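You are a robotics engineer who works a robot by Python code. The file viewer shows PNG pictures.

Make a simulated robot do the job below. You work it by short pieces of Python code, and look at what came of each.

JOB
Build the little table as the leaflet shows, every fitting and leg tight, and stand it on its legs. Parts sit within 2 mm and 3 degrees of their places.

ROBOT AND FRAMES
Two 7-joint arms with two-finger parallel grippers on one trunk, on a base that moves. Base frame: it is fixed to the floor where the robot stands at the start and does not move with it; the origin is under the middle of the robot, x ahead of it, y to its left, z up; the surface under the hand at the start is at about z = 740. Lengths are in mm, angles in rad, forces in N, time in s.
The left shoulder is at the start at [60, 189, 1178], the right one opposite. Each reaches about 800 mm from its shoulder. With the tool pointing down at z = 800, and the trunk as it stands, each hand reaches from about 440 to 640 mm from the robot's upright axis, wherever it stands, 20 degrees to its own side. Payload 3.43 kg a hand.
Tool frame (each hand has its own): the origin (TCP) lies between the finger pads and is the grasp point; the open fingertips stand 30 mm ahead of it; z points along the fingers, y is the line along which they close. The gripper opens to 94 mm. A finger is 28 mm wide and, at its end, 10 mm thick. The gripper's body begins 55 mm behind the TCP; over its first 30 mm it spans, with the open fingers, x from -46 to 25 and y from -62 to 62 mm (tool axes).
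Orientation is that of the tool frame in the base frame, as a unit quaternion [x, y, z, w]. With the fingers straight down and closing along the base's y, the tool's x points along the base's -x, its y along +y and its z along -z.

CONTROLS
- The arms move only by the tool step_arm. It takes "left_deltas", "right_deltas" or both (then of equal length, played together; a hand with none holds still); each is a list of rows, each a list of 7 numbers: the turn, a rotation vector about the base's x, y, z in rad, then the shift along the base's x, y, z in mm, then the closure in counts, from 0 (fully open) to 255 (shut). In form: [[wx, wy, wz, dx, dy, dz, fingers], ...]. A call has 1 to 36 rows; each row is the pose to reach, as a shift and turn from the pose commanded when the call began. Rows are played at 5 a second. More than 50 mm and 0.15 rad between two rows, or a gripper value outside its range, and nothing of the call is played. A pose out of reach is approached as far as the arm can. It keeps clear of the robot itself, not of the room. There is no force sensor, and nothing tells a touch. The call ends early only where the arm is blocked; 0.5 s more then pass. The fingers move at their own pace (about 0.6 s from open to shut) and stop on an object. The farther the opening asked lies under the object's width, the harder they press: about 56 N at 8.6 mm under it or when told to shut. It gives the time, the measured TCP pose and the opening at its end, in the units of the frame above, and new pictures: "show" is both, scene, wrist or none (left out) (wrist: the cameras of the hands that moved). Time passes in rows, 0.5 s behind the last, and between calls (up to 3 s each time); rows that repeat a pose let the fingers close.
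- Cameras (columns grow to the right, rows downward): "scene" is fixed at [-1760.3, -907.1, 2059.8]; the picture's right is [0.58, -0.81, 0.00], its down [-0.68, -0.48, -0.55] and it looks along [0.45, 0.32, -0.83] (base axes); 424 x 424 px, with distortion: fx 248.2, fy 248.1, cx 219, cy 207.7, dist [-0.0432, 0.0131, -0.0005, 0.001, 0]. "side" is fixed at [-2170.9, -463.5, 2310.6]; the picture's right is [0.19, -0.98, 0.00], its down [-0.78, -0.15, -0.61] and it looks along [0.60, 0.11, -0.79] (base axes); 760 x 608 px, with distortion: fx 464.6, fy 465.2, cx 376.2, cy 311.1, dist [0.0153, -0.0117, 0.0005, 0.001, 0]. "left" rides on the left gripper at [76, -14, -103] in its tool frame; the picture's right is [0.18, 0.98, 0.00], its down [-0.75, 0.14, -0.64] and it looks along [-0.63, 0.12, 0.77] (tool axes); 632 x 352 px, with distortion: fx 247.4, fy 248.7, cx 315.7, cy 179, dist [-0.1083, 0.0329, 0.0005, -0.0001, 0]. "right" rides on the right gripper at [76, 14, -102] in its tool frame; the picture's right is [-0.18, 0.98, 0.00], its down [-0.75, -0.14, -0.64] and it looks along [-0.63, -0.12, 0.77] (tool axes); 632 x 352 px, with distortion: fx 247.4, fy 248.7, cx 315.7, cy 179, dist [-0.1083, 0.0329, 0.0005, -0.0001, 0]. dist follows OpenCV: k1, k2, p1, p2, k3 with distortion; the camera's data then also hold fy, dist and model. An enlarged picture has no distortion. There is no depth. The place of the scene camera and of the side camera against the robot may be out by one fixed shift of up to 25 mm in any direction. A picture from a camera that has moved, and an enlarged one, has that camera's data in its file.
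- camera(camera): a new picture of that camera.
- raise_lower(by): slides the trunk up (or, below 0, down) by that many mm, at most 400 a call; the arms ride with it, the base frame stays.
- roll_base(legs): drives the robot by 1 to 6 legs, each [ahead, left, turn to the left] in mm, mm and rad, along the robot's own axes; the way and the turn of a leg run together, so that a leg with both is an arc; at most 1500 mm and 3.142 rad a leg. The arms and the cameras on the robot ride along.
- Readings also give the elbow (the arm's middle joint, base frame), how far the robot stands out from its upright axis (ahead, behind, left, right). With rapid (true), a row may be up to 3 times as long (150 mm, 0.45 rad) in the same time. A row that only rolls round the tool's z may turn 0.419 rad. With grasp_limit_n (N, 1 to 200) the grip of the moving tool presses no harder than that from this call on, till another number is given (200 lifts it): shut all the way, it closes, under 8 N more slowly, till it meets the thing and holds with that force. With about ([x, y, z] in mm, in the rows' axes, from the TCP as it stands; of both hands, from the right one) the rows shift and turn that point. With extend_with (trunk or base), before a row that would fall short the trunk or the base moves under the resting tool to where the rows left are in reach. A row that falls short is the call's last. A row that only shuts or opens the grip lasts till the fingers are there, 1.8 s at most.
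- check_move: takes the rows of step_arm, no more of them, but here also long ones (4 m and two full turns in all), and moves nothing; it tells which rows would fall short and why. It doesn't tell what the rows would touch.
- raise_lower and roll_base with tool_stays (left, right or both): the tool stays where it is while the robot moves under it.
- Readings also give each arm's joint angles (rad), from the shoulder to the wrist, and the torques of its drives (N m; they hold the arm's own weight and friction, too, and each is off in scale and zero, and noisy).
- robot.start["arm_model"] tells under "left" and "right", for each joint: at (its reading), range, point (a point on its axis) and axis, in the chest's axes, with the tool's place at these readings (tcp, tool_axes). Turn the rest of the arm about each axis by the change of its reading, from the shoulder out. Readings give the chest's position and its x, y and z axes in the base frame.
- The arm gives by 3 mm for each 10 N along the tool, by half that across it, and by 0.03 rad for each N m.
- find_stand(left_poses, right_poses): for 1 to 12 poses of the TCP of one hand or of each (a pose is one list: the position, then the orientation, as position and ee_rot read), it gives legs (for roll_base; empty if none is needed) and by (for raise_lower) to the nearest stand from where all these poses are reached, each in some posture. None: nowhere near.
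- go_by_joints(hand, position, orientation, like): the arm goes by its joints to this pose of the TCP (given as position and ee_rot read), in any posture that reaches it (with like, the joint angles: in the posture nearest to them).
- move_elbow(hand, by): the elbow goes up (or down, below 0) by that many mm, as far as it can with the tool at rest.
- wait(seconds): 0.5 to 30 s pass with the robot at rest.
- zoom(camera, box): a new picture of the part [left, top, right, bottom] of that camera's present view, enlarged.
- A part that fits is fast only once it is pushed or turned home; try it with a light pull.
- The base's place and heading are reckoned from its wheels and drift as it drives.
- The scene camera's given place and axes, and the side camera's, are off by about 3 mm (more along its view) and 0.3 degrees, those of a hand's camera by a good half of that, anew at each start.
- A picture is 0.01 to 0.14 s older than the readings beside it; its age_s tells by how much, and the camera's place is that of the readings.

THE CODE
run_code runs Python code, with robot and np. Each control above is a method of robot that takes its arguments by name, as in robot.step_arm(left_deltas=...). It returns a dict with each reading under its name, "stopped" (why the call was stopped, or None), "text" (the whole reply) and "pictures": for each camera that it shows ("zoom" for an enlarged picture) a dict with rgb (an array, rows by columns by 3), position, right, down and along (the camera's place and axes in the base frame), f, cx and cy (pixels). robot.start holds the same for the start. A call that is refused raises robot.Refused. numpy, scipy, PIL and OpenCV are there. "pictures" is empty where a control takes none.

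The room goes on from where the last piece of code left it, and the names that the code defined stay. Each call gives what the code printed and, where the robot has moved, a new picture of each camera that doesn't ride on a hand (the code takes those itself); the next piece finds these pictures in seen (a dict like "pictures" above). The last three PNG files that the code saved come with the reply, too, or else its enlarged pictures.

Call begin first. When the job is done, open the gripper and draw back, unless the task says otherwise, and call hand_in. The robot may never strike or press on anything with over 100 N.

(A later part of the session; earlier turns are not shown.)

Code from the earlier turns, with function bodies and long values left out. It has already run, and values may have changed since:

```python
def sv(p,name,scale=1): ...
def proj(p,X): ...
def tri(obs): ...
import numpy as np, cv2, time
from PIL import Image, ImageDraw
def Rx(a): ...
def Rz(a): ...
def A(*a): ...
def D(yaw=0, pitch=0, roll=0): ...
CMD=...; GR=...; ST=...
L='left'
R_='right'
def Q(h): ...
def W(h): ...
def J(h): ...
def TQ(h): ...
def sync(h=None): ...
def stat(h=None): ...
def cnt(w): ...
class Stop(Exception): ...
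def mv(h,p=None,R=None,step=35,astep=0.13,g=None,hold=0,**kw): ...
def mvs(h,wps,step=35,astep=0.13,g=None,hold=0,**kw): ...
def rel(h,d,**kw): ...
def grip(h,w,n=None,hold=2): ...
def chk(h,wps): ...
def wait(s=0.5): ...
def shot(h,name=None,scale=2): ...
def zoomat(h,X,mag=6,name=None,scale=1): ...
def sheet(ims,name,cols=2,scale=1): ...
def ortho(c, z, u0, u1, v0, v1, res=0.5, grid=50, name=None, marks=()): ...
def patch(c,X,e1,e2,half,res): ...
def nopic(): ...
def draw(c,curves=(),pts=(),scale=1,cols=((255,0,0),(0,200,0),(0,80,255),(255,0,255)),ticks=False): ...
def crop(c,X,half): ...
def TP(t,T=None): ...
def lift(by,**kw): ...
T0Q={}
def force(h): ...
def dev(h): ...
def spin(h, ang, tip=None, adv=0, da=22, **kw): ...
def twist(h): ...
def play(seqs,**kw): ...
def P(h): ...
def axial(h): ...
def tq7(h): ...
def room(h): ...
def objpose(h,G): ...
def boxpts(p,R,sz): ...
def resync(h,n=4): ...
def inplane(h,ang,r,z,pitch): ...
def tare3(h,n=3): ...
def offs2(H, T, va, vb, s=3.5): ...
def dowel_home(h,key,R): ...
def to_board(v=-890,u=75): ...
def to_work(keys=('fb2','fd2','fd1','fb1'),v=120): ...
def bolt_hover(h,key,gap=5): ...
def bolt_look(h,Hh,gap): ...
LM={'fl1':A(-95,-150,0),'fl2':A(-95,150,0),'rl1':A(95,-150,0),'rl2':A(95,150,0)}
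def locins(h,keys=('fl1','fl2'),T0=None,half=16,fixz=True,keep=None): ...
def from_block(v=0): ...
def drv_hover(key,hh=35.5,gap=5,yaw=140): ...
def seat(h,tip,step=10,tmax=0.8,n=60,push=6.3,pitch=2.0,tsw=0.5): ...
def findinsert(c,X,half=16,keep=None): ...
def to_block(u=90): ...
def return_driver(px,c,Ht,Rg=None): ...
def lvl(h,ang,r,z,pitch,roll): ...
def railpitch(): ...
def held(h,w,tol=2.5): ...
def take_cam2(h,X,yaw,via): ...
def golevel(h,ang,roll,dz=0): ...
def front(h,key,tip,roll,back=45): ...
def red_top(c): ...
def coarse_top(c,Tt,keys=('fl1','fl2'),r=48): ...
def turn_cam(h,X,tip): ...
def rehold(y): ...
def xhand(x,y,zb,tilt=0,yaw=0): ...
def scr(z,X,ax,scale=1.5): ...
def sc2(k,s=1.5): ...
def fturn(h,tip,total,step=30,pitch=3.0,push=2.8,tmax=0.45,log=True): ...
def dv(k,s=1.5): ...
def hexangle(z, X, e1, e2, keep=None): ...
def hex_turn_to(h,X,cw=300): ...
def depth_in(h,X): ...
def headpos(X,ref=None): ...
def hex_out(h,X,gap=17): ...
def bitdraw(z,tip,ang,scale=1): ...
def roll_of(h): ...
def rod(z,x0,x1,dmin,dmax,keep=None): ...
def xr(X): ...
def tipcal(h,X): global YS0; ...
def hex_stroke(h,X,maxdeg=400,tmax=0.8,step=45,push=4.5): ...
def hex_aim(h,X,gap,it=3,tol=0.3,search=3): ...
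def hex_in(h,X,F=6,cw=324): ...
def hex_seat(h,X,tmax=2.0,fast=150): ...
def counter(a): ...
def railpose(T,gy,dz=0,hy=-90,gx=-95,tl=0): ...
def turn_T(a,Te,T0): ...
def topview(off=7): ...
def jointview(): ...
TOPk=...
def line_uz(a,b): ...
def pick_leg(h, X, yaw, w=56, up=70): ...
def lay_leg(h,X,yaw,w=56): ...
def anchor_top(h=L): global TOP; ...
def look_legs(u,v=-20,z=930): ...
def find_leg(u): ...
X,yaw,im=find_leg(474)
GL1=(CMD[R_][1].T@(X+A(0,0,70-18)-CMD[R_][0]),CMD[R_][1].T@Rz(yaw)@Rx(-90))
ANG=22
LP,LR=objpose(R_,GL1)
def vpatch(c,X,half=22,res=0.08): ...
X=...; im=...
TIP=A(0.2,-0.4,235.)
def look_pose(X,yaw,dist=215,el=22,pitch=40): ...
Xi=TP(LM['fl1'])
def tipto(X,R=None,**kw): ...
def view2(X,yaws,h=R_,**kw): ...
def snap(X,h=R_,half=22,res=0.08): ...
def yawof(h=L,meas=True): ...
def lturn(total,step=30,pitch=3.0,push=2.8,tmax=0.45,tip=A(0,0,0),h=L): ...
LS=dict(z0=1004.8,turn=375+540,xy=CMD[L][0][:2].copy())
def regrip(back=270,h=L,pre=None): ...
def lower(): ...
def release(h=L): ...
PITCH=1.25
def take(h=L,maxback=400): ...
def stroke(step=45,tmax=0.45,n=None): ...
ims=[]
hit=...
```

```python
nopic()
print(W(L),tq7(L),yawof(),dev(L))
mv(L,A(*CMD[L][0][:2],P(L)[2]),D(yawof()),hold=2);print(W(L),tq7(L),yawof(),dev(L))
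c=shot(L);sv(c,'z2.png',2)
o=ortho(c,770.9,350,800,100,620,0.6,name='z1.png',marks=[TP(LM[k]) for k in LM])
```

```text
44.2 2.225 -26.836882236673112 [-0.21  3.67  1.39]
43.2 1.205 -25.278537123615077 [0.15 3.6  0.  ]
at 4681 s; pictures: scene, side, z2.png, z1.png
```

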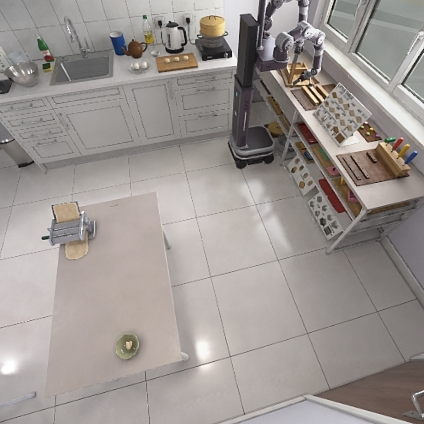

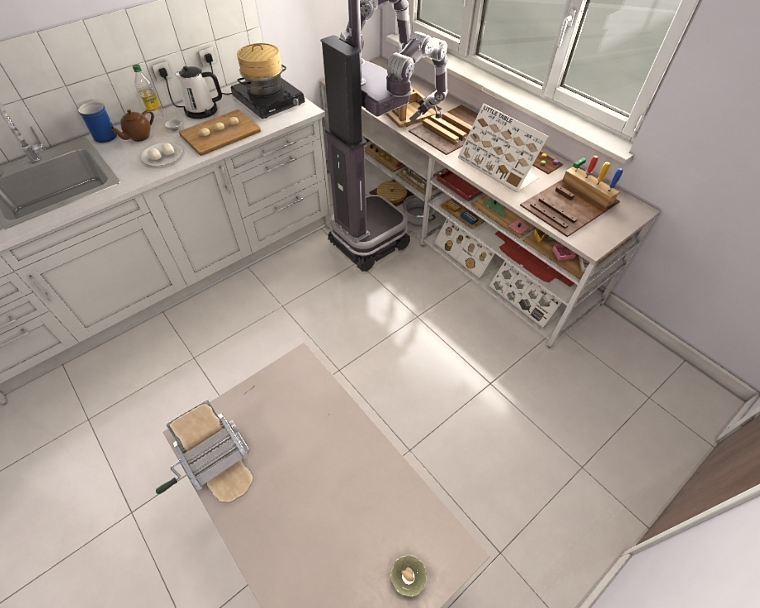

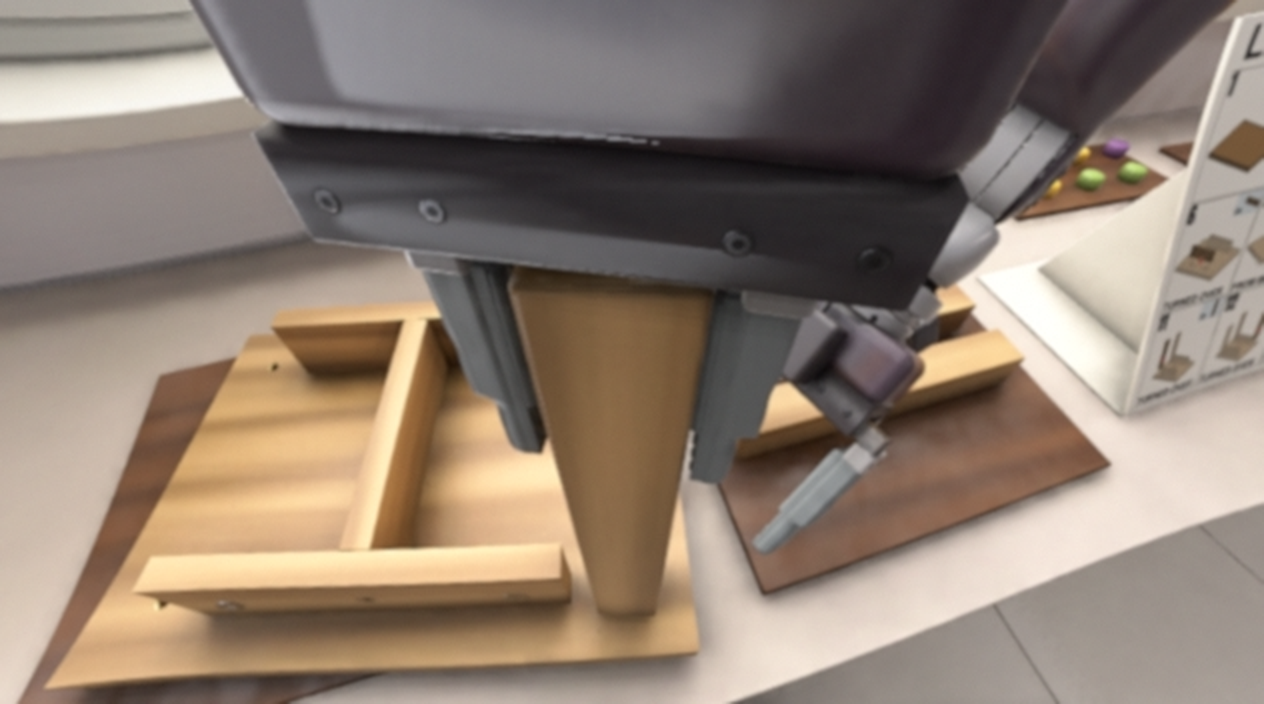

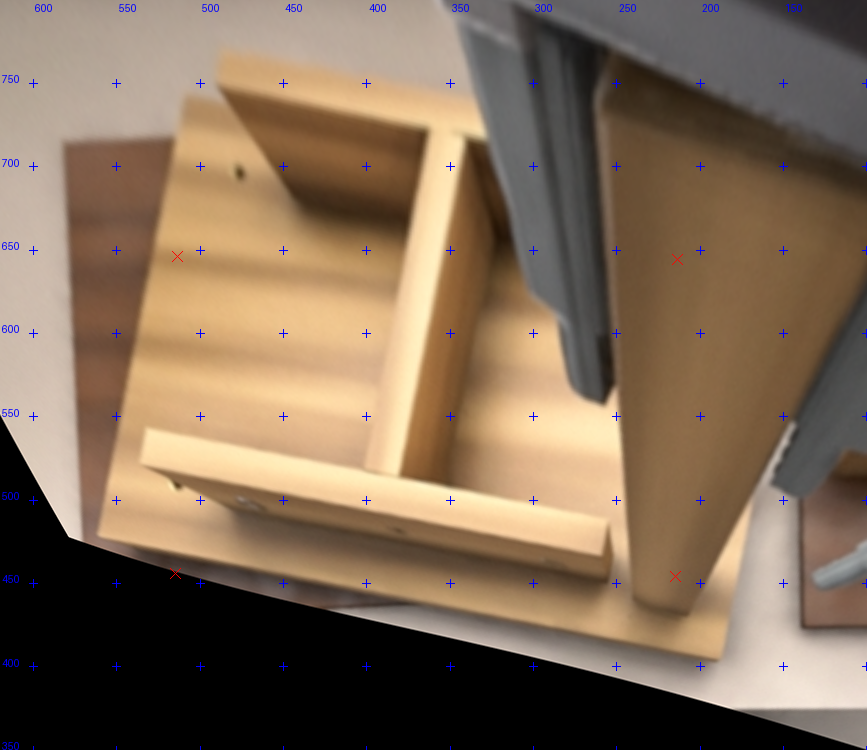

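```python
nopic()
for k in range(3):
    spin(L,-2.5);print(round(yawof(),1),W(L),round(TQ(L)[6]-T0Q[L][6],2),dev(L))
    if tq7(L)<0.25: break
LS['yaw']=yawof()
grip(L,74,hold=3)
mv(R_,A(500,60,900),D(70,30),step=20,astep=.1)
rel(L,(0,0,105),step=15,hold=1);stat()
c=shot(L);o=ortho(c,770.9,350,800,60,620,0.6,name='z1.png',marks=[TP(LM[k]) for k in LM])
cr=shot(R_);sv(cr,'z2.png',2)
```

```text
-23.5 42.4 -0.8 [0.34 2.53 0.7 ]
-20.7 40.9 -1.07 [0.9  2.38 0.7 ]
-18.6 40.0 -0.84 [0.05 1.97 0.  ]
left p [ 454.86  216.27 1099.9 ] err [2.15 1.22 0.9 ] rerr [-0.02  0.11 -0.22] w 74.1 q [-0.33  0.15  0.48  2.02  0.    0.5  -0.01]
right p [500.85  60.18 900.  ] err [0.85 0.18 0.  ] rerr [0.07 0.33 0.01] w 93.9 q [-0.09  0.65  0.95  1.5  -1.2  -0.5   0.08]
base [101.9  124.82  -0.  ] chest z 1260.7 t 4689.1
at 4689 s; pictures: scene, side, z1.png, z2.png
```

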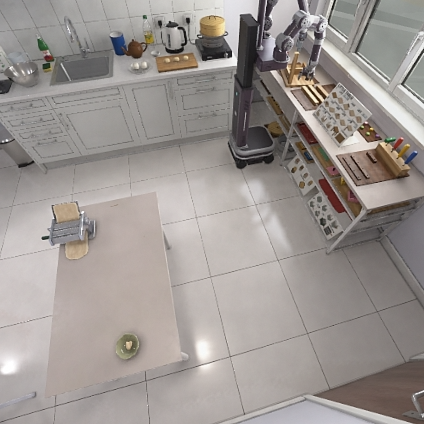

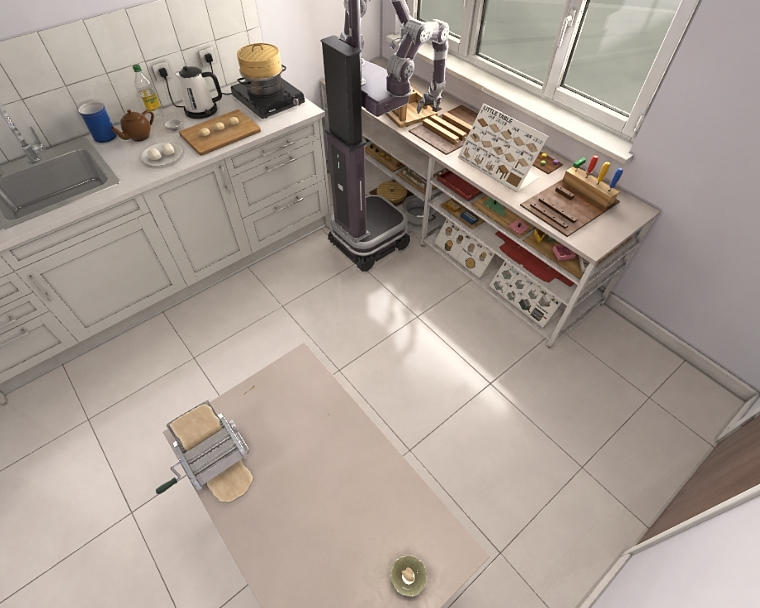

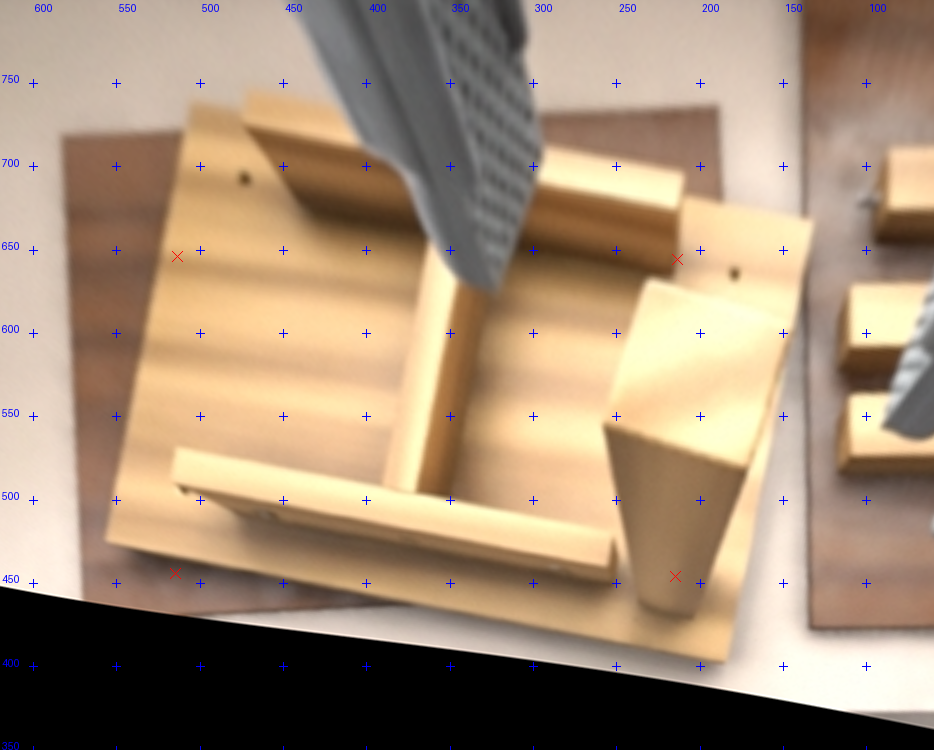

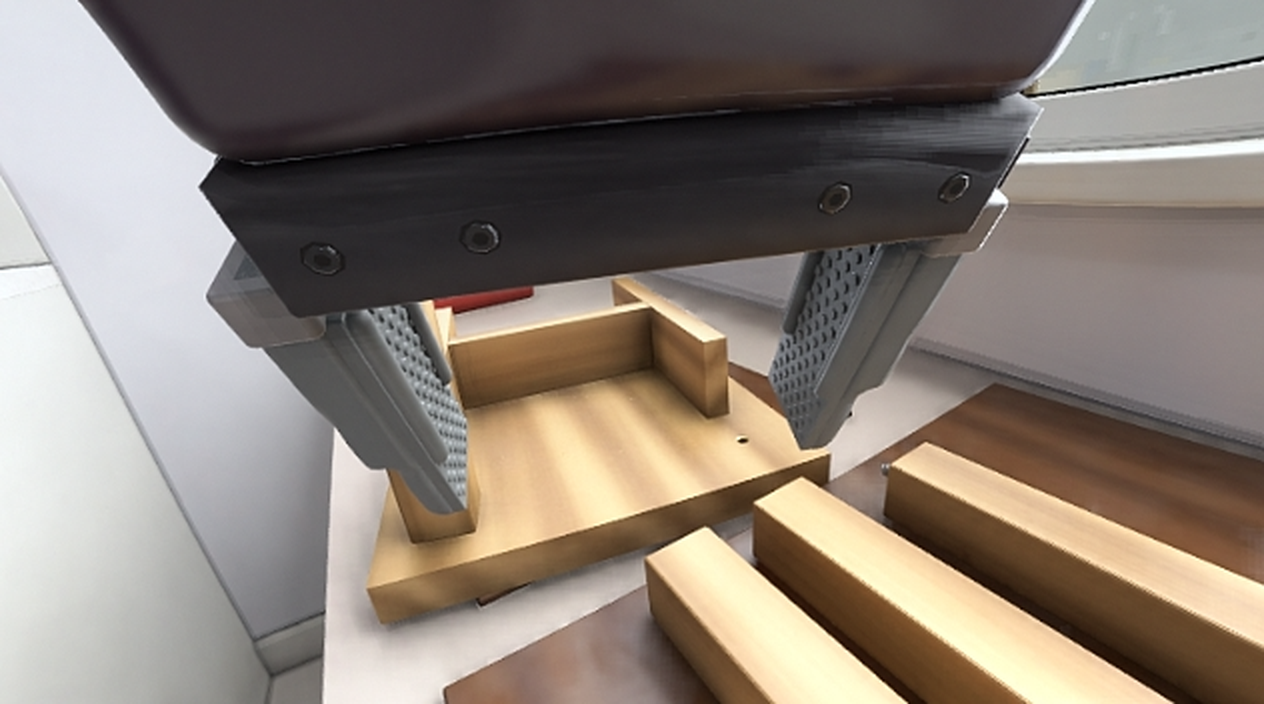

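```python
nopic()
T0=A(576,345,770.9,-11)
mv(L,A(470,300,1110),D(0),g=cnt(94),hold=2)
T1=locins(L,('rl1','rl2','fl2'),T0,half=14)
def edges_sq(c,X,yaw,half=30,res=0.1,hw=18,keep=None):
    # fit a square of half width hw (a leg's foot) in the level plane through X
    e1=Rz(yaw)@A(0,-1,0);e2=Rz(yaw)@A(-1,0,0);im,ok,s=patch(c,X,e1,e2,half,res)
    g=cv2.GaussianBlur(np.log(im.astype(np.float32)+10),(0,0),1.5);gx=cv2.Sobel(g,cv2.CV_32F,1,0);gy=cv2.Sobel(g,cv2.CV_32F,0,1)
    t=np.linspace(-hw+3,hw-3,40)
    def sc(v):
        x,y,a,w=v;ca,sa=np.cos(np.radians(a)),np.sin(np.radians(a));tot=0
        for nx,ny in ((ca,sa),(-ca,-sa),(-sa,ca),(sa,-ca)):
            px=((x+w*nx-t*ny-s[0])/res).astype(np.float32)[None];py=((y+w*ny+t*nx-s[0])/res).astype(np.float32)[None]
            d=cv2.remap(gx,px,py,cv2.INTER_LINEAR)*nx+cv2.remap(gy,px,py,cv2.INTER_LINEAR)*ny;tot+=np.sqrt(np.abs(d[0]).mean(1)).mean()
        return -tot
    best=min(((sc((x,y,a,hw-.2)),x,y,a) for x in np.arange(-6,6.1,.75) for y in np.arange(-6,6.1,.75) for a in np.arange(-9,9.1,1.5)))
    from scipy.optimize import minimize
    v0=A(*best[1:],hw-.2);o=minimize(sc,v0,method='Nelder-Mead',options=dict(initial_simplex=v0+np.vstack([np.zeros(4),np.diag([.3,.3,.7,.2])])));x,y,a,w=o.x
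    Y=A(X)+x*e1+y*e2;yw=yaw-a
    if keep is not None: keep.append(draw(crop(c,Y,170),[np.array([Y+Rz(yw)@A(i*w,j*w,0) for i,j in ((1,1),(1,-1),(-1,-1),(-1,1),(1,1))])],scale=1.5))
    return Y,yw,2*w
ims=[]
mv(L,A(455,217,1110),D(-16),hold=2);Xf=A(455,217,770.9+269);z=zoomat(L,Xf,3);print(edges_sq(z,Xf,-16,keep=ims))
mv(L,A(455,217,1110),D(74),hold=2);z=zoomat(L,Xf,3);print(edges_sq(z,Xf,-16,keep=ims));sheet(ims,'z1.png')
```

```text
locins ['rl2', 'fl2'] [574.49 344.8  770.9  -11.09] res 0.03
(array([ 451.98,  215.43, 1039.9 ]), np.float64(-17.39673410272591), np.float64(35.483424268081436))
(array([ 452.63,  217.07, 1039.9 ]), np.float64(-17.21546669320316), np.float64(35.35142154128701))
at 4695 s; pictures: scene, side, z1.png
```

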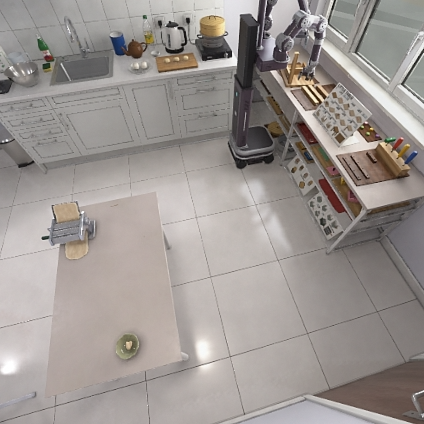

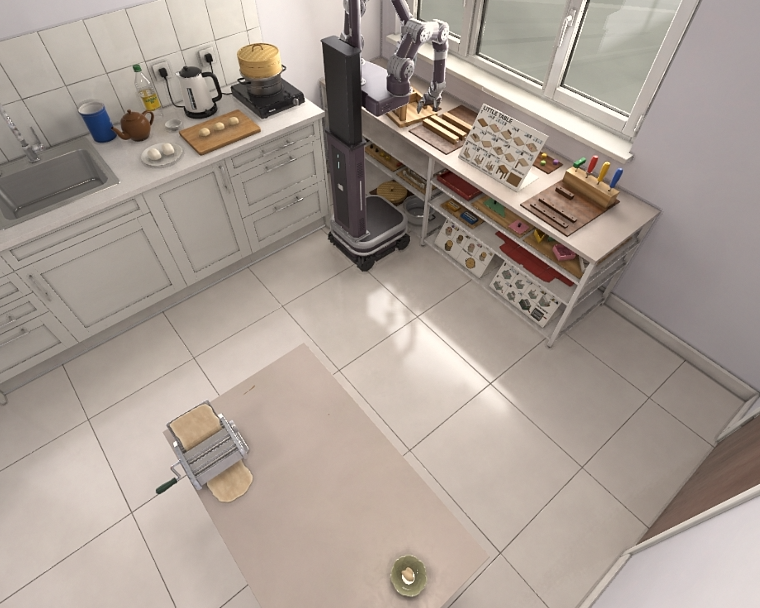

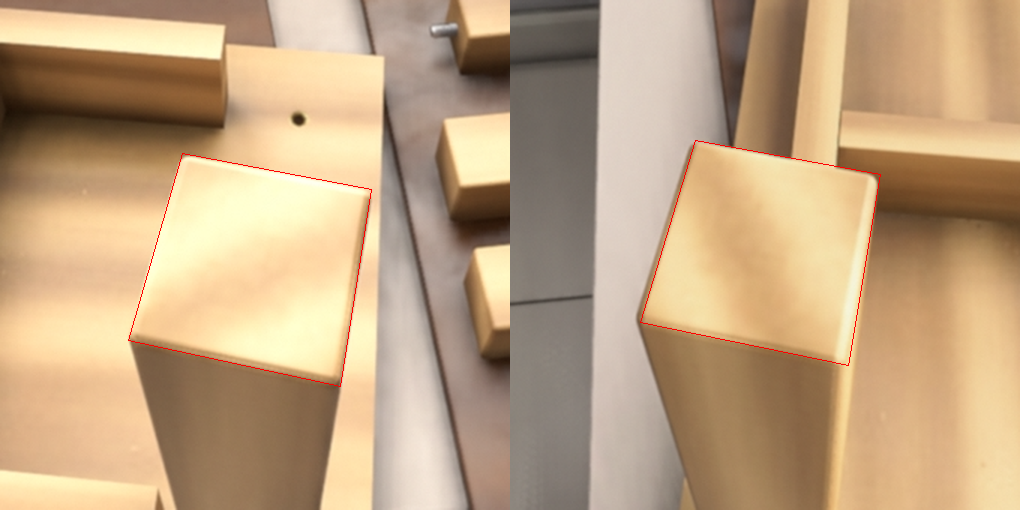

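```python
nopic()
mv(L,A(520,330,1110),D(0));
p,R=railpose(T1,70,dz=90,hy=-90,gx=95)
print(chk(L,[(A(620,400,1050),D(-50)),(p,R),railpose(T1,70,hy=-90,gx=95),railpose(TOPk,70,hy=-90,gx=95)]))
mvs(L,[(A(620,400,1050),D(-50)),(p,R)],g=cnt(45),hold=2);resync(L);mv(L,*railpose(T1,70,dz=45,hy=-90,gx=95),hold=2)
c=shot(L);sv(dict(rgb=draw(c,[boxpts(TP(A(95,0,30),T1),Rz(T1[3]),(18,230,60))],scale=2)),'z1.png');stat(L)
```

```text
every row is in reach
resync left [-0.34  0.3  -0.48] [ 0.21  0.15 -0.27]
left p [681.74 393.   879.  ] err [ 0.56 -2.23 -0.4 ] rerr [-0.01 -0.26  0.31] w 45.0 q [ 0.15  1.34  0.22  0.85  0.    0.73 -1.91]
at 4704 s; pictures: scene, side, z1.png
```

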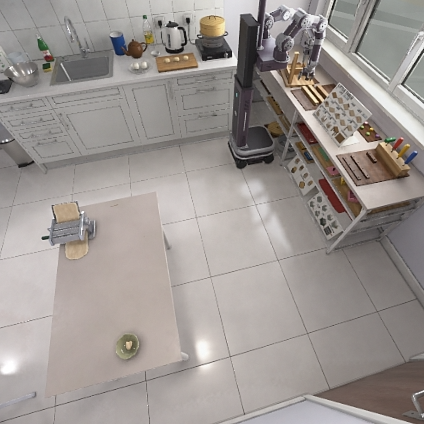

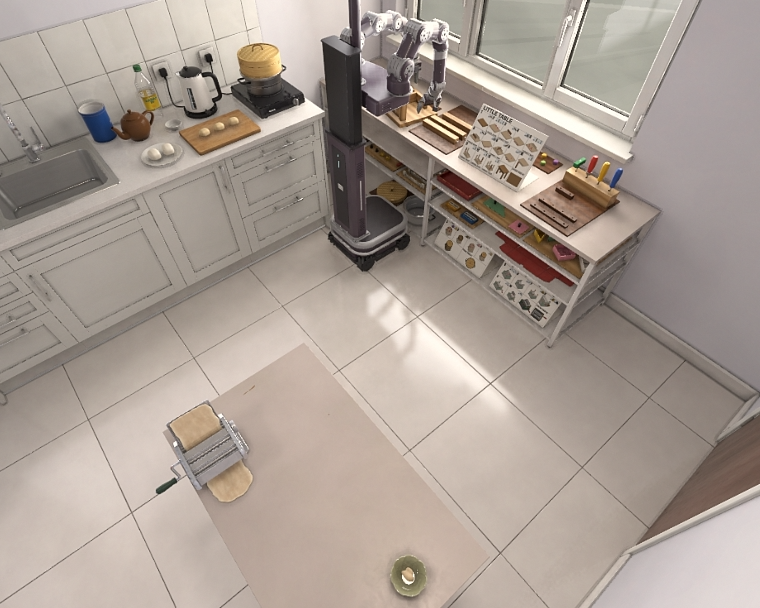

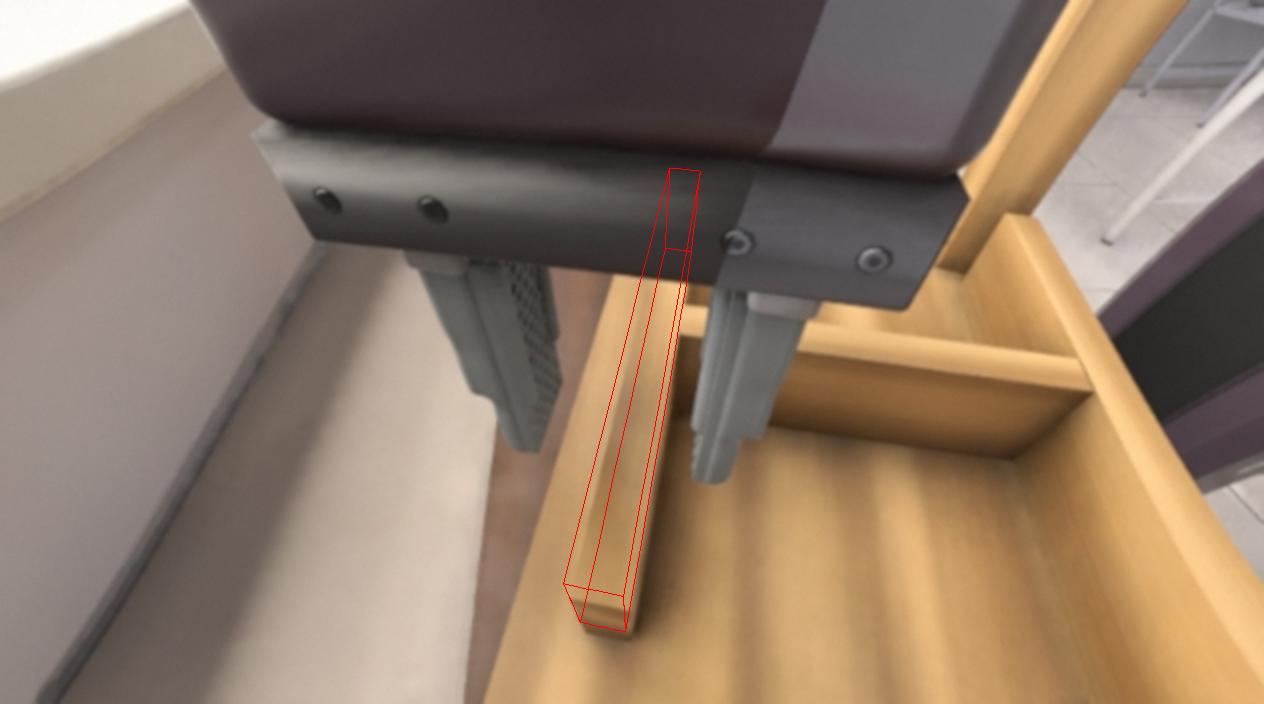

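```python
nopic()
def dragT(h,Ta,Tb,gx,gy,hy,n=8):
    tare3(h,2);mv(h,*railpose(Ta,gy,hy=hy,gx=gx),step=10,hold=1);a=axial(h)
    if a[0]>10: raise Stop('touch')
    print('grip',grip(h,0,hold=6),dev(h))
    for k in range(1,n+1):
        mv(h,*railpose(Ta+(Tb-Ta)*k/n,gy,hy=hy,gx=gx),step=4,astep=.015,hold=1,dev=20)
    print(force(h).round(1),dev(h),twist(h),W(h))
    mv(h,P(h),Q(h),hold=2);grip(h,45,hold=3);rel(h,(0,0,70),step=20)
dragT(L,T1,TOPk+A(0,2,0,1.5),92.5,70,-90)
mvs(L,[(A(620,400,1050),D(-50)),(A(500,363,1110),D(0))],g=cnt(94),hold=2);resync(L);mv(L,A(500,363,1110),D(0),hold=2)
c=shot(L);o=ortho(c,770.9,350,800,60,620,0.6,name='z1.png',marks=[TP(LM[k]) for k in LM])
```

```text
grip 17.1 [0.53 0.31 1.  ]
[-0.7  3.9 -7.1] [ 2.68 -1.95  1.7 ] -1.0703476861981225 17.3
resync left [ 0.4  -0.13  0.28] [ 0.22 -0.1   0.26]
at 4723 s; pictures: scene, side, z1.png
```

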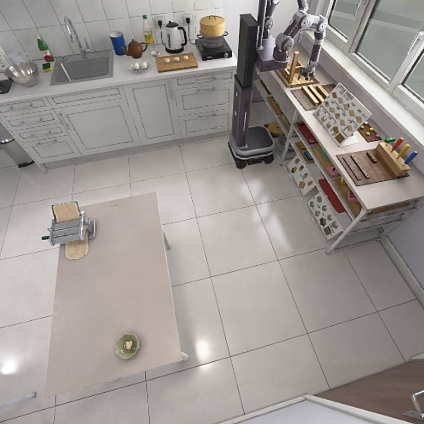

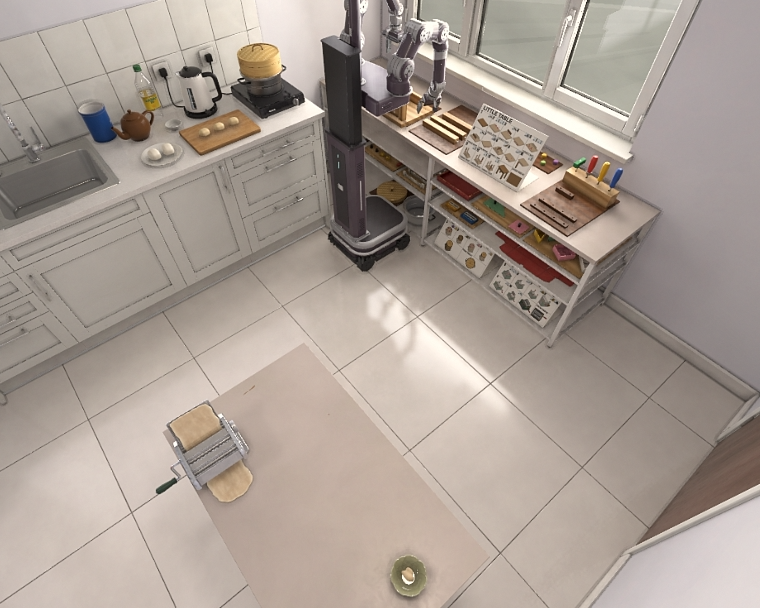

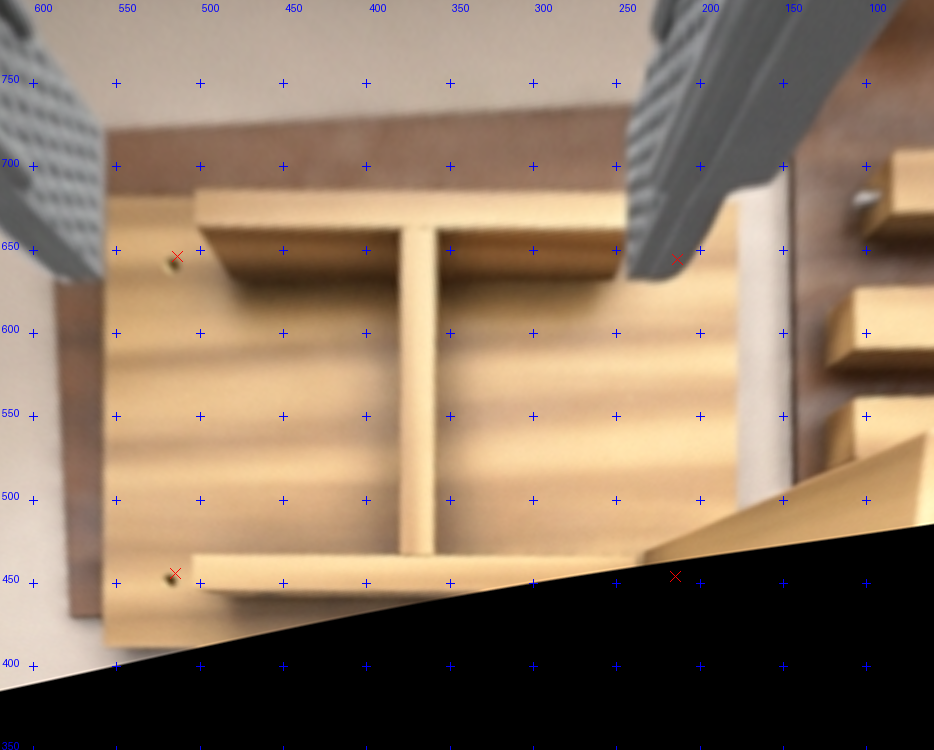

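```python
nopic()
mv(L,A(500,345,1110),D(0),hold=2)
TOP=locins(L,('rl1','rl2','fl2'),TOPk+A(-4,2,0,0.3),half=12)
stat()
mv(R_,A(520,0,930),D(30,10));resync(R_)
X,yaw,im=find_leg(541);sv(dict(rgb=im),'z1.png')
print(chk(R_,[(X+A(0,0,90),D(45)),(X+A(0,0,90),D(90+yaw)),(X+A(0,0,7),D(90+yaw))]))
```

```text
locins ['rl2', 'fl2'] [547.3  367.19 770.9   -0.19] res 0.3
left p [ 500.17  345.78 1110.8 ] err [0.17 0.78 0.8 ] rerr [ 0.    0.   -0.21] w 93.7 q [ 0.09  0.23  0.4   1.93  0.    0.58 -0.09]
right p [499.96  61.54 899.8 ] err [-0.04  1.54 -0.2 ] rerr [-0.19  0.2   0.04] w 93.9 q [-0.09  0.65  0.95  1.5  -1.2  -0.51  0.08]
base [101.9  124.82  -0.  ] chest z 1260.6 t 4723.7
resync right [-0.74 -0.02  0.35] [-0.17  0.09 -0.01]
Traceback (most recent call last):
  File "code361", line 6, in <module>
    X,yaw,im=find_leg(541);sv(dict(rgb=im),'z1.png')
             ~~~~~~~~^^^^^
  File "code325", line 4, in find_leg
    mv(R_,A(u+15,-20,930),D(0),g=cnt(10),hold=3);c=shot(R_)
    ~~^^^^^^^^^^^^^^^^^^^^^^^^^^^^^^^^^^^^^^^^^^
Stop: CHECK: right hand would fall short: row 4, 5, 6, 7, 8 (row 4: joint 5 at its end (1 is at the shoulder); short by 9.0 mm and 0.105 rad; another posture of the arm reaches the last pose; with extend_with the robot looks for a place from which the rows are in reach)
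at 4728 s; pictures: scene, side
```

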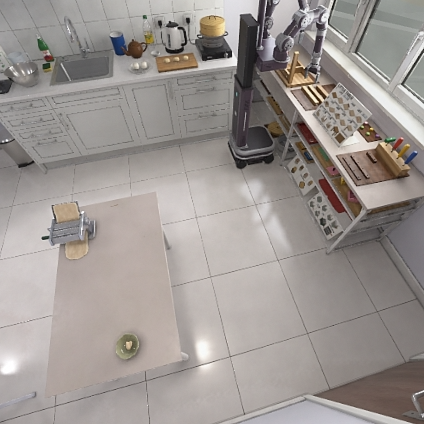

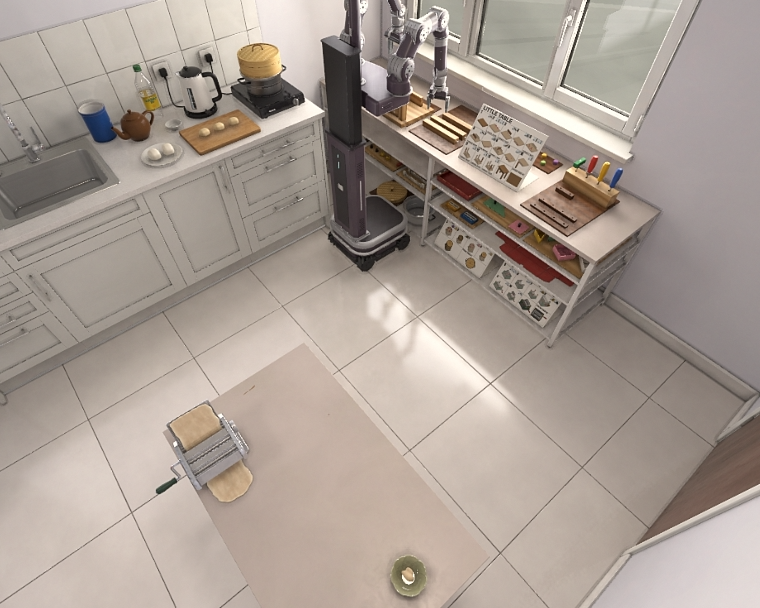

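```python
nopic()
stat(R_)
mv(R_,*inplane(R_,12,380,950,45),astep=.1);stat(R_)
mv(R_,*inplane(R_,8,370,990,0),astep=.1);stat(R_)
X,yaw,im=find_leg(541);sv(dict(rgb=im),'z1.png');stat(R_)
print(chk(R_,[(X+A(0,0,90),D(45)),(X+A(0,0,90),D(90+yaw)),(X+A(0,0,7),D(90+yaw))]))
```

```text
right p [519.9   -0.07 930.1 ] err [ 0.64 -0.05 -0.25] rerr [0.02 0.02 0.  ] w 93.9 q [-0.14  0.65  0.64  1.73 -0.96 -0.08  0.58]
right p [538.15  19.04 949.6 ] err [ 1.05  0.62 -0.4 ] rerr [-0.27  0.05  0.34] w 93.9 q [-0.22  0.07  1.68  1.25  0.02 -0.64 -0.01]
right p [530.5   -8.47 990.5 ] err [-0.58  0.63  0.5 ] rerr [-0.1  -0.05 -0.06] w 93.9 q [-0.15  0.29  1.05  1.31 -0.    0.5   0.01]
leg [542.66 -22.55 785.5 ] 0.71 len 269.1 res 0.05
right p [555.55 -19.04 927.4 ] err [-0.45  0.96 -2.6 ] rerr [ 0.15 -0.06  0.  ] w 10.3 q [-0.11  0.55  1.02  1.13  0.01  0.45  0.11]
every row is in reach
at 4734 s; pictures: scene, side, z1.png
```

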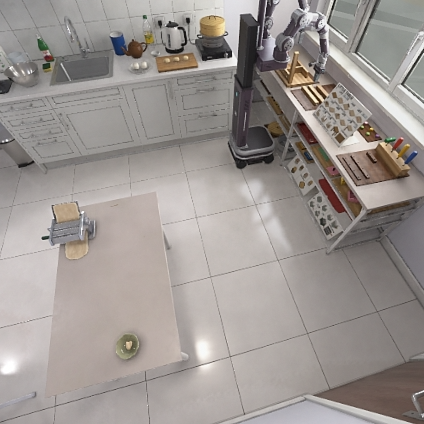

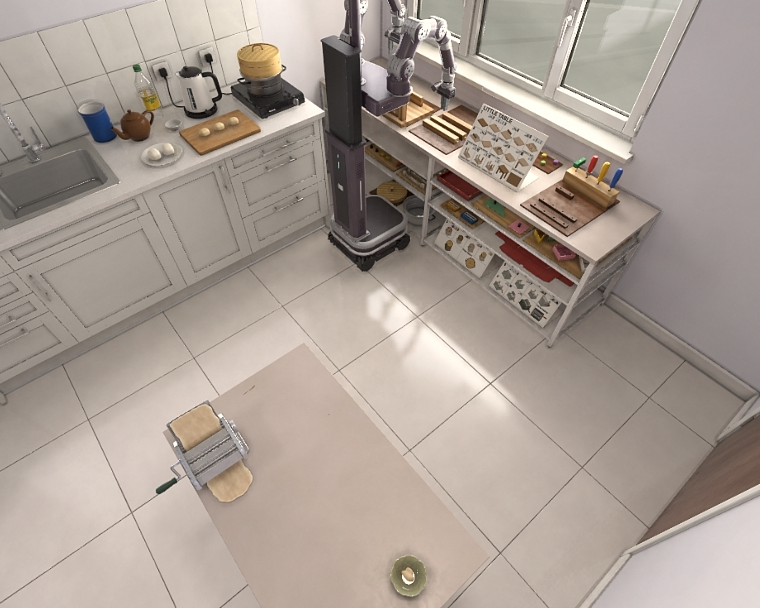

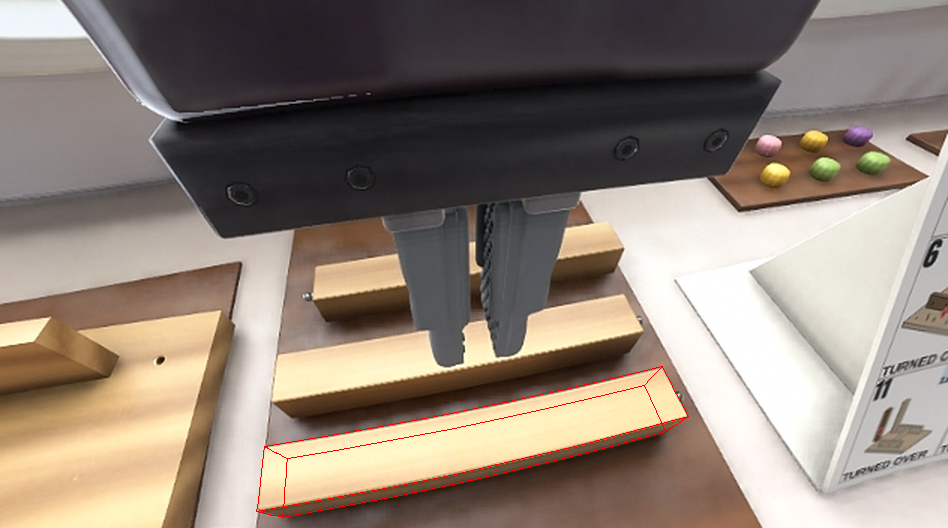

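```python
nopic()
def getleg(X,yaw,sg=1):
    global GL1
    mvs(R_,[(X+A(0,0,110),D(sg*45)),(X+A(0,0,90),D(sg*90+yaw))],g=cnt(52));resync(R_)
    pick_leg(R_,X+A(0,0,4.5),sg*90+yaw,w=52,up=70)
    GL1=(CMD[R_][1].T@(X+A(0,0,52)-CMD[R_][0]),CMD[R_][1].T@Rz(yaw+(0 if sg>0 else 180))@Rx(-90));print(GL1)
getleg(X,yaw)
mv(R_,A(540,-10,960),step=15);held(R_,35.5,2.5)
mv(R_,*lvl(R_,8,370,990,0,0),step=15,astep=.08);held(R_,35.5,2.5);stat()
c=shot(L,'z1.png')
```

```text
resync right [-0.76  1.74 -0.52] [ 0.03  0.36 -0.1 ]
grip 35.2 [-0.41 -0.14 -1.1 ] [-2.5 -2.   3.5]
(array([-0.,  0., 25.]), array([[-0., -0., -1.],
       [-1.,  0.,  0.],
       [-0.,  1., -0.]]))
left p [ 502.42  345.03 1110.8 ] err [2.42 0.03 0.8 ] rerr [ 0.    0.   -0.21] w 93.7 q [ 0.09  0.23  0.4   1.93  0.    0.58 -0.09]
right p [531.44 -11.17 989.8 ] err [-0.63 -1.23 -0.2 ] rerr [-0.31 -0.15  0.2 ] w 35.2 q [-0.14  0.3   1.02  1.32 -0.01  0.49  0.01]
base [101.9  124.82  -0.  ] chest z 1260.7 t 4756.5
at 4757 s; pictures: scene, side, z1.png
```

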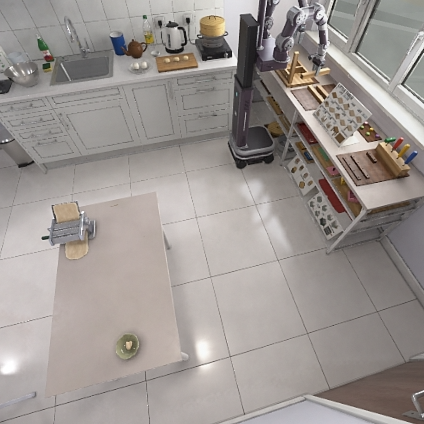

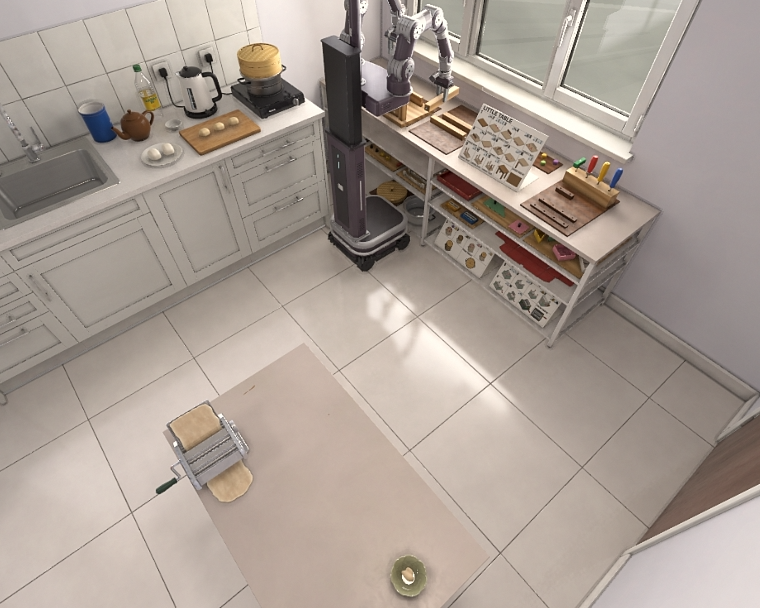

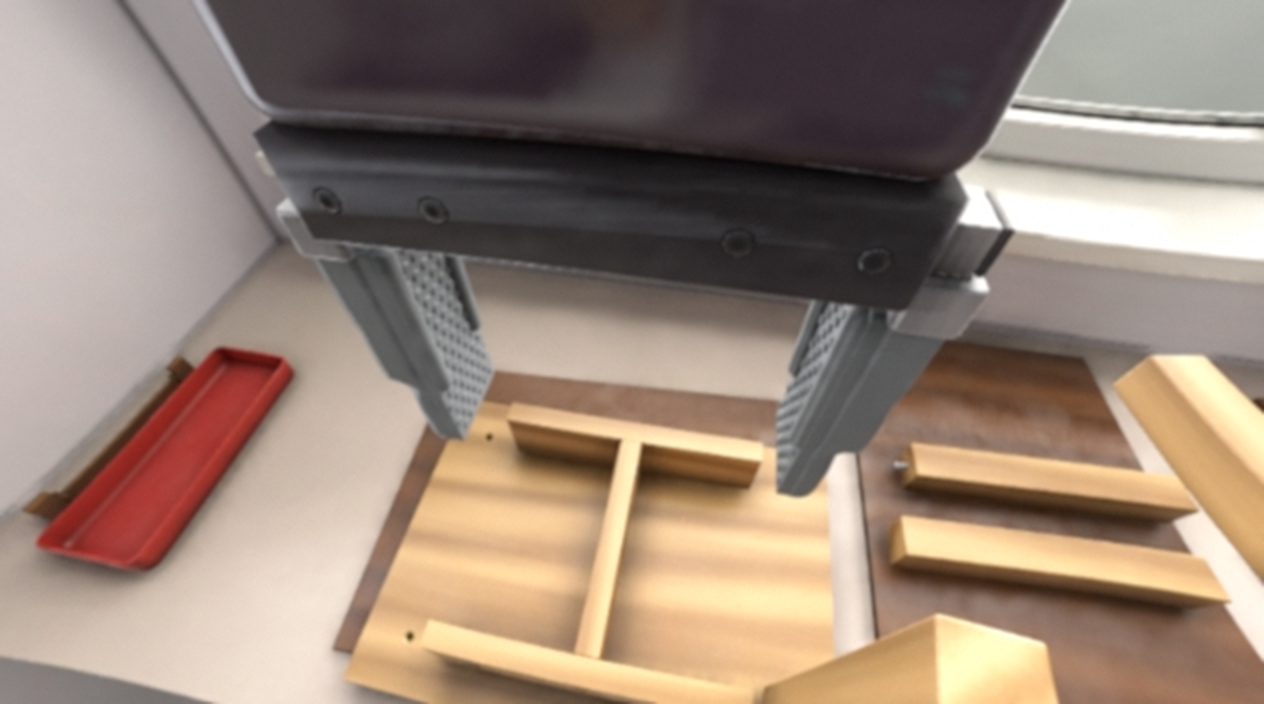

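```python
nopic()
def present():
    global LP,LR,FOOT
    mvs(R_,[lvl(R_,8,410,975,45,0),lvl(R_,8,420,965,90,0)],step=20,astep=.08);held(R_,35.5,2.5)
    lift(float(1330-ST['chest position'][2]));wait(1);sync()
    mv(R_,*lvl(R_,ANG,400,965,90,0),step=20,astep=.06,hold=2);resync(R_);mv(R_,*lvl(R_,ANG,400,965,90,0),hold=2);held(R_,35.5,2.5)
    LP,LR=objpose(R_,GL1)
    mv(L,A(*CMD[L][0][:2],1180))
    mvs(L,[(A(520,260,1180),D(-30)),(A(LP[0],LP[1],1175),D(ANG-90))],g=cnt(70),hold=2);resync(L);mv(L,A(LP[0],LP[1],1145),D(ANG-90),hold=2)
    ims=[];Xf=LP+A(0,0,134.5);z=zoomat(L,Xf,3);FOOT=edges_sq(z,Xf,ANG,keep=ims);print('foot',FOOT[0]-Xf,FOOT[1:])
    c=shot(L);sheet([ims[0],draw(crop(c,LP+A(0,0,60),(85,85)),[boxpts(LP,LR,(36,36,269))],scale=3)],'z1.png')
present()
```

```text
resync right [ 0.39 -0.67 -1.52] [ 0.15 -0.19 -0.  ]
resync left [-0.98 -1.    0.48] [-0.18  0.27  0.02]
foot [-1.34 -2.98  0.  ] (np.float64(22.356819509258113), np.float64(35.66162023112551))
at 4775 s; pictures: scene, side, z1.png
```

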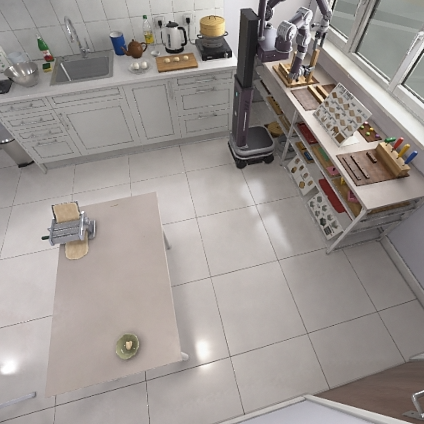

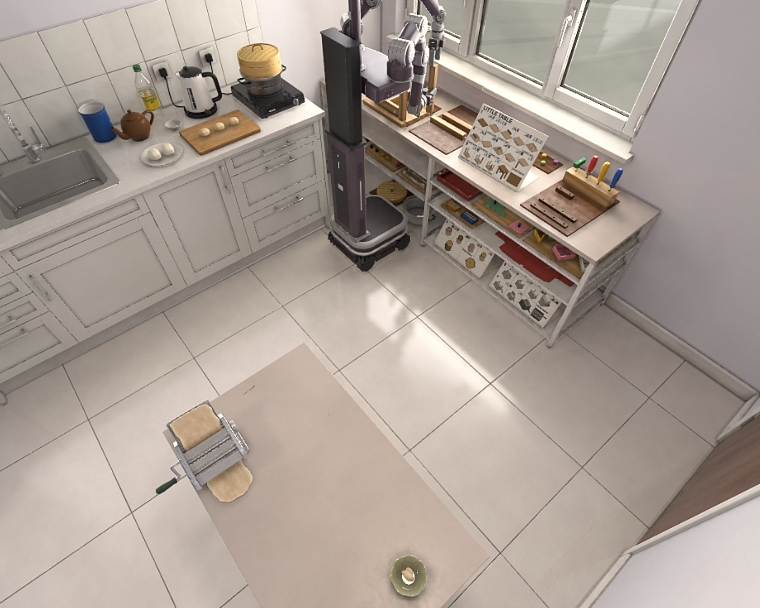

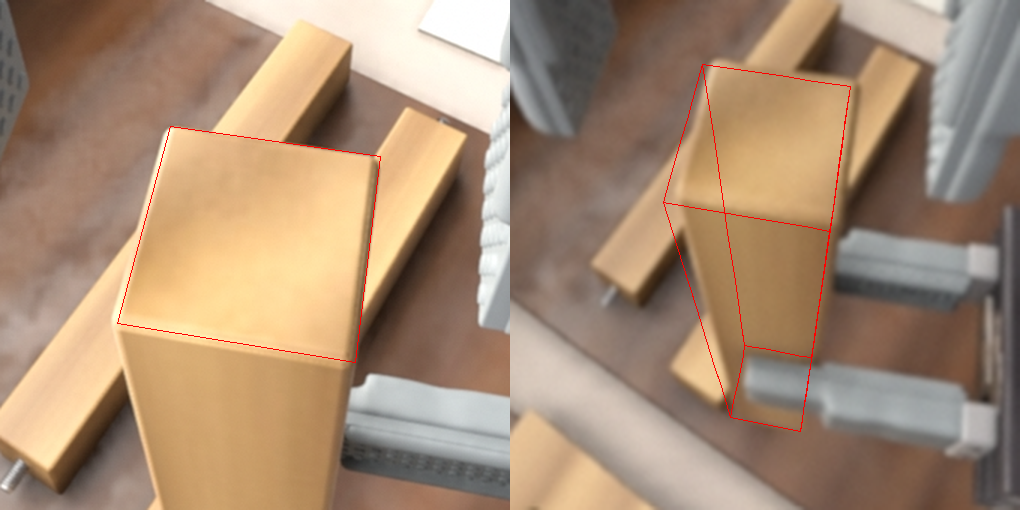

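```python
nopic()
def foot2(Xf,yaw,h=L,keep=None,a=-90):
    z1=zoomat(h,Xf,3);f1=edges_sq(z1,Xf,yaw,keep=keep);spin(h,a);play({h:[(*CMD[h],GR[h])]*2})
    z2=zoomat(h,Xf,3);f2=edges_sq(z2,Xf,yaw,keep=keep)
    X,res=tri([(z1,*proj(z1,f1[0])),(z2,*proj(z2,f2[0]))]);print('foot2',X-Xf,np.round(res,2),round(f1[1],2),round(f2[1],2));return X,(f1[1]+f2[1])/2
def handover():
    Xf,yw=foot2(LP+A(0,0,134.5),ANG,a=90);spin(L,-90)
    pg=Xf+A(0,0,-45)
    if np.linalg.norm(Xf-LP-A(0,0,134.5))>8: raise Stop('foot far off')
    mv(L,pg+A(0,0,85),D(yw-90));grip(L,58,n=200);tare3(L,2);tare3(R_,2)
    for dz in (55,35,15,0):
        mv(L,pg+A(0,0,dz),step=10,hold=1)
        if axial(L)[0]>10: raise Stop('touch')
    print('grip',grip(L,0,hold=6),dev(L),dev(R_),force(L).round(1),force(R_).round(1));held(L,40,1.5)
    grip(R_,66,hold=3);held(L,40,1.5)
    mv(R_,*lvl(R_,ANG,370,965,90,0),step=12)
    mv(R_,*lvl(R_,ANG-8,345,960,80,0),step=15,astep=.06)
    rel(L,(0,0,100),step=20,hold=1);held(L,40,2)
    mv(R_,*lvl(R_,12,340,960,45,0),step=20,astep=.08,g=cnt(94))
def caltip():
    global TIP
    mv(R_,A(482,42,922),D(30,49),step=20,astep=.08,hold=2);resync(L);mv(L,None,D(ANG-90),hold=1)
    ims=[];ob=[]
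    for a in (90,-90,-90,-90):
        spin(L,a);play({L:[(*CMD[L],GR[L])]*2})
        X=CMD[L][0]+CMD[L][1]@A(0,0,228);z=zoomat(R_,X,6);im,e1=vpatch(z,X,20,0.1)
        b=im.astype(float);g=cv2.GaussianBlur(b[...,2],(0,0),1);rows=g[170:230];pr=np.median(rows,0);bg=np.median(np.r_[pr[:60],pr[-60:]])
        dk=cv2.GaussianBlur(np.abs(rows-np.median(np.c_[rows[:,:60],rows[:,-60:]],1)[:,None]).mean(0)[None],(0,0),1)[0]
        xs=np.nonzero(dk>0.45*dk.max())[0];xc=(xs.min()+xs.max())/2
        I=Image.fromarray(im);d=ImageDraw.Draw(I);d.line([xc,0,xc,400],fill=(0,255,0));d.line([0,270,400,270],fill=(255,0,0));ims.append(np.array(I))
        ob.append((*(CMD[L][1].T@e1)[:2],1,(xc-200)*.1-0.5*(P(L)+Q(L)@A(0,0,228)-X)@e1))
    ob=np.array(ob);x=np.linalg.lstsq(ob[:,:3],ob[:,3],rcond=None)[0];print('tip',x,ob[:,3]-ob[:,:3]@x);TIP=A(x[0],x[1],235);sheet(ims,'z1.png',4)
handover();caltip();stat()
```

```text
foot2 [-1.84 -1.85  1.81] [0.28 0.28] 22.35 21.99
grip 39.6 [ 0.25  1.26 -1.01] [-0.49  0.42  0.7 ] [-3.7  1.3  2.1] [-0.5  0.9  0.7]
resync left [ 0.98  0.58 -0.49] [ 0.11 -0.32  0.17]
tip [ 1.82 -0.41 -0.13] [ 0.18 -0.18  0.18 -0.18]
left p [ 558.39   97.03 1154.6 ] err [-0.9  -0.73 -1.23] rerr [ 0.27  0.18 -0.48] w 39.6 q [-0.51  0.61  0.31  1.47 -0.    0.76  2.46]
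right p [482.55  41.71 921.9 ] err [ 0.55 -0.29 -0.1 ] rerr [ 0.24  0.12 -0.2 ] w 93.9 q [-0.15  0.81  1.35  1.27 -0.3  -1.13 -0.11]
base [101.9  124.82  -0.  ] chest z 1334.9 t 4807.0
at 4807 s; pictures: scene, side, z1.png
```

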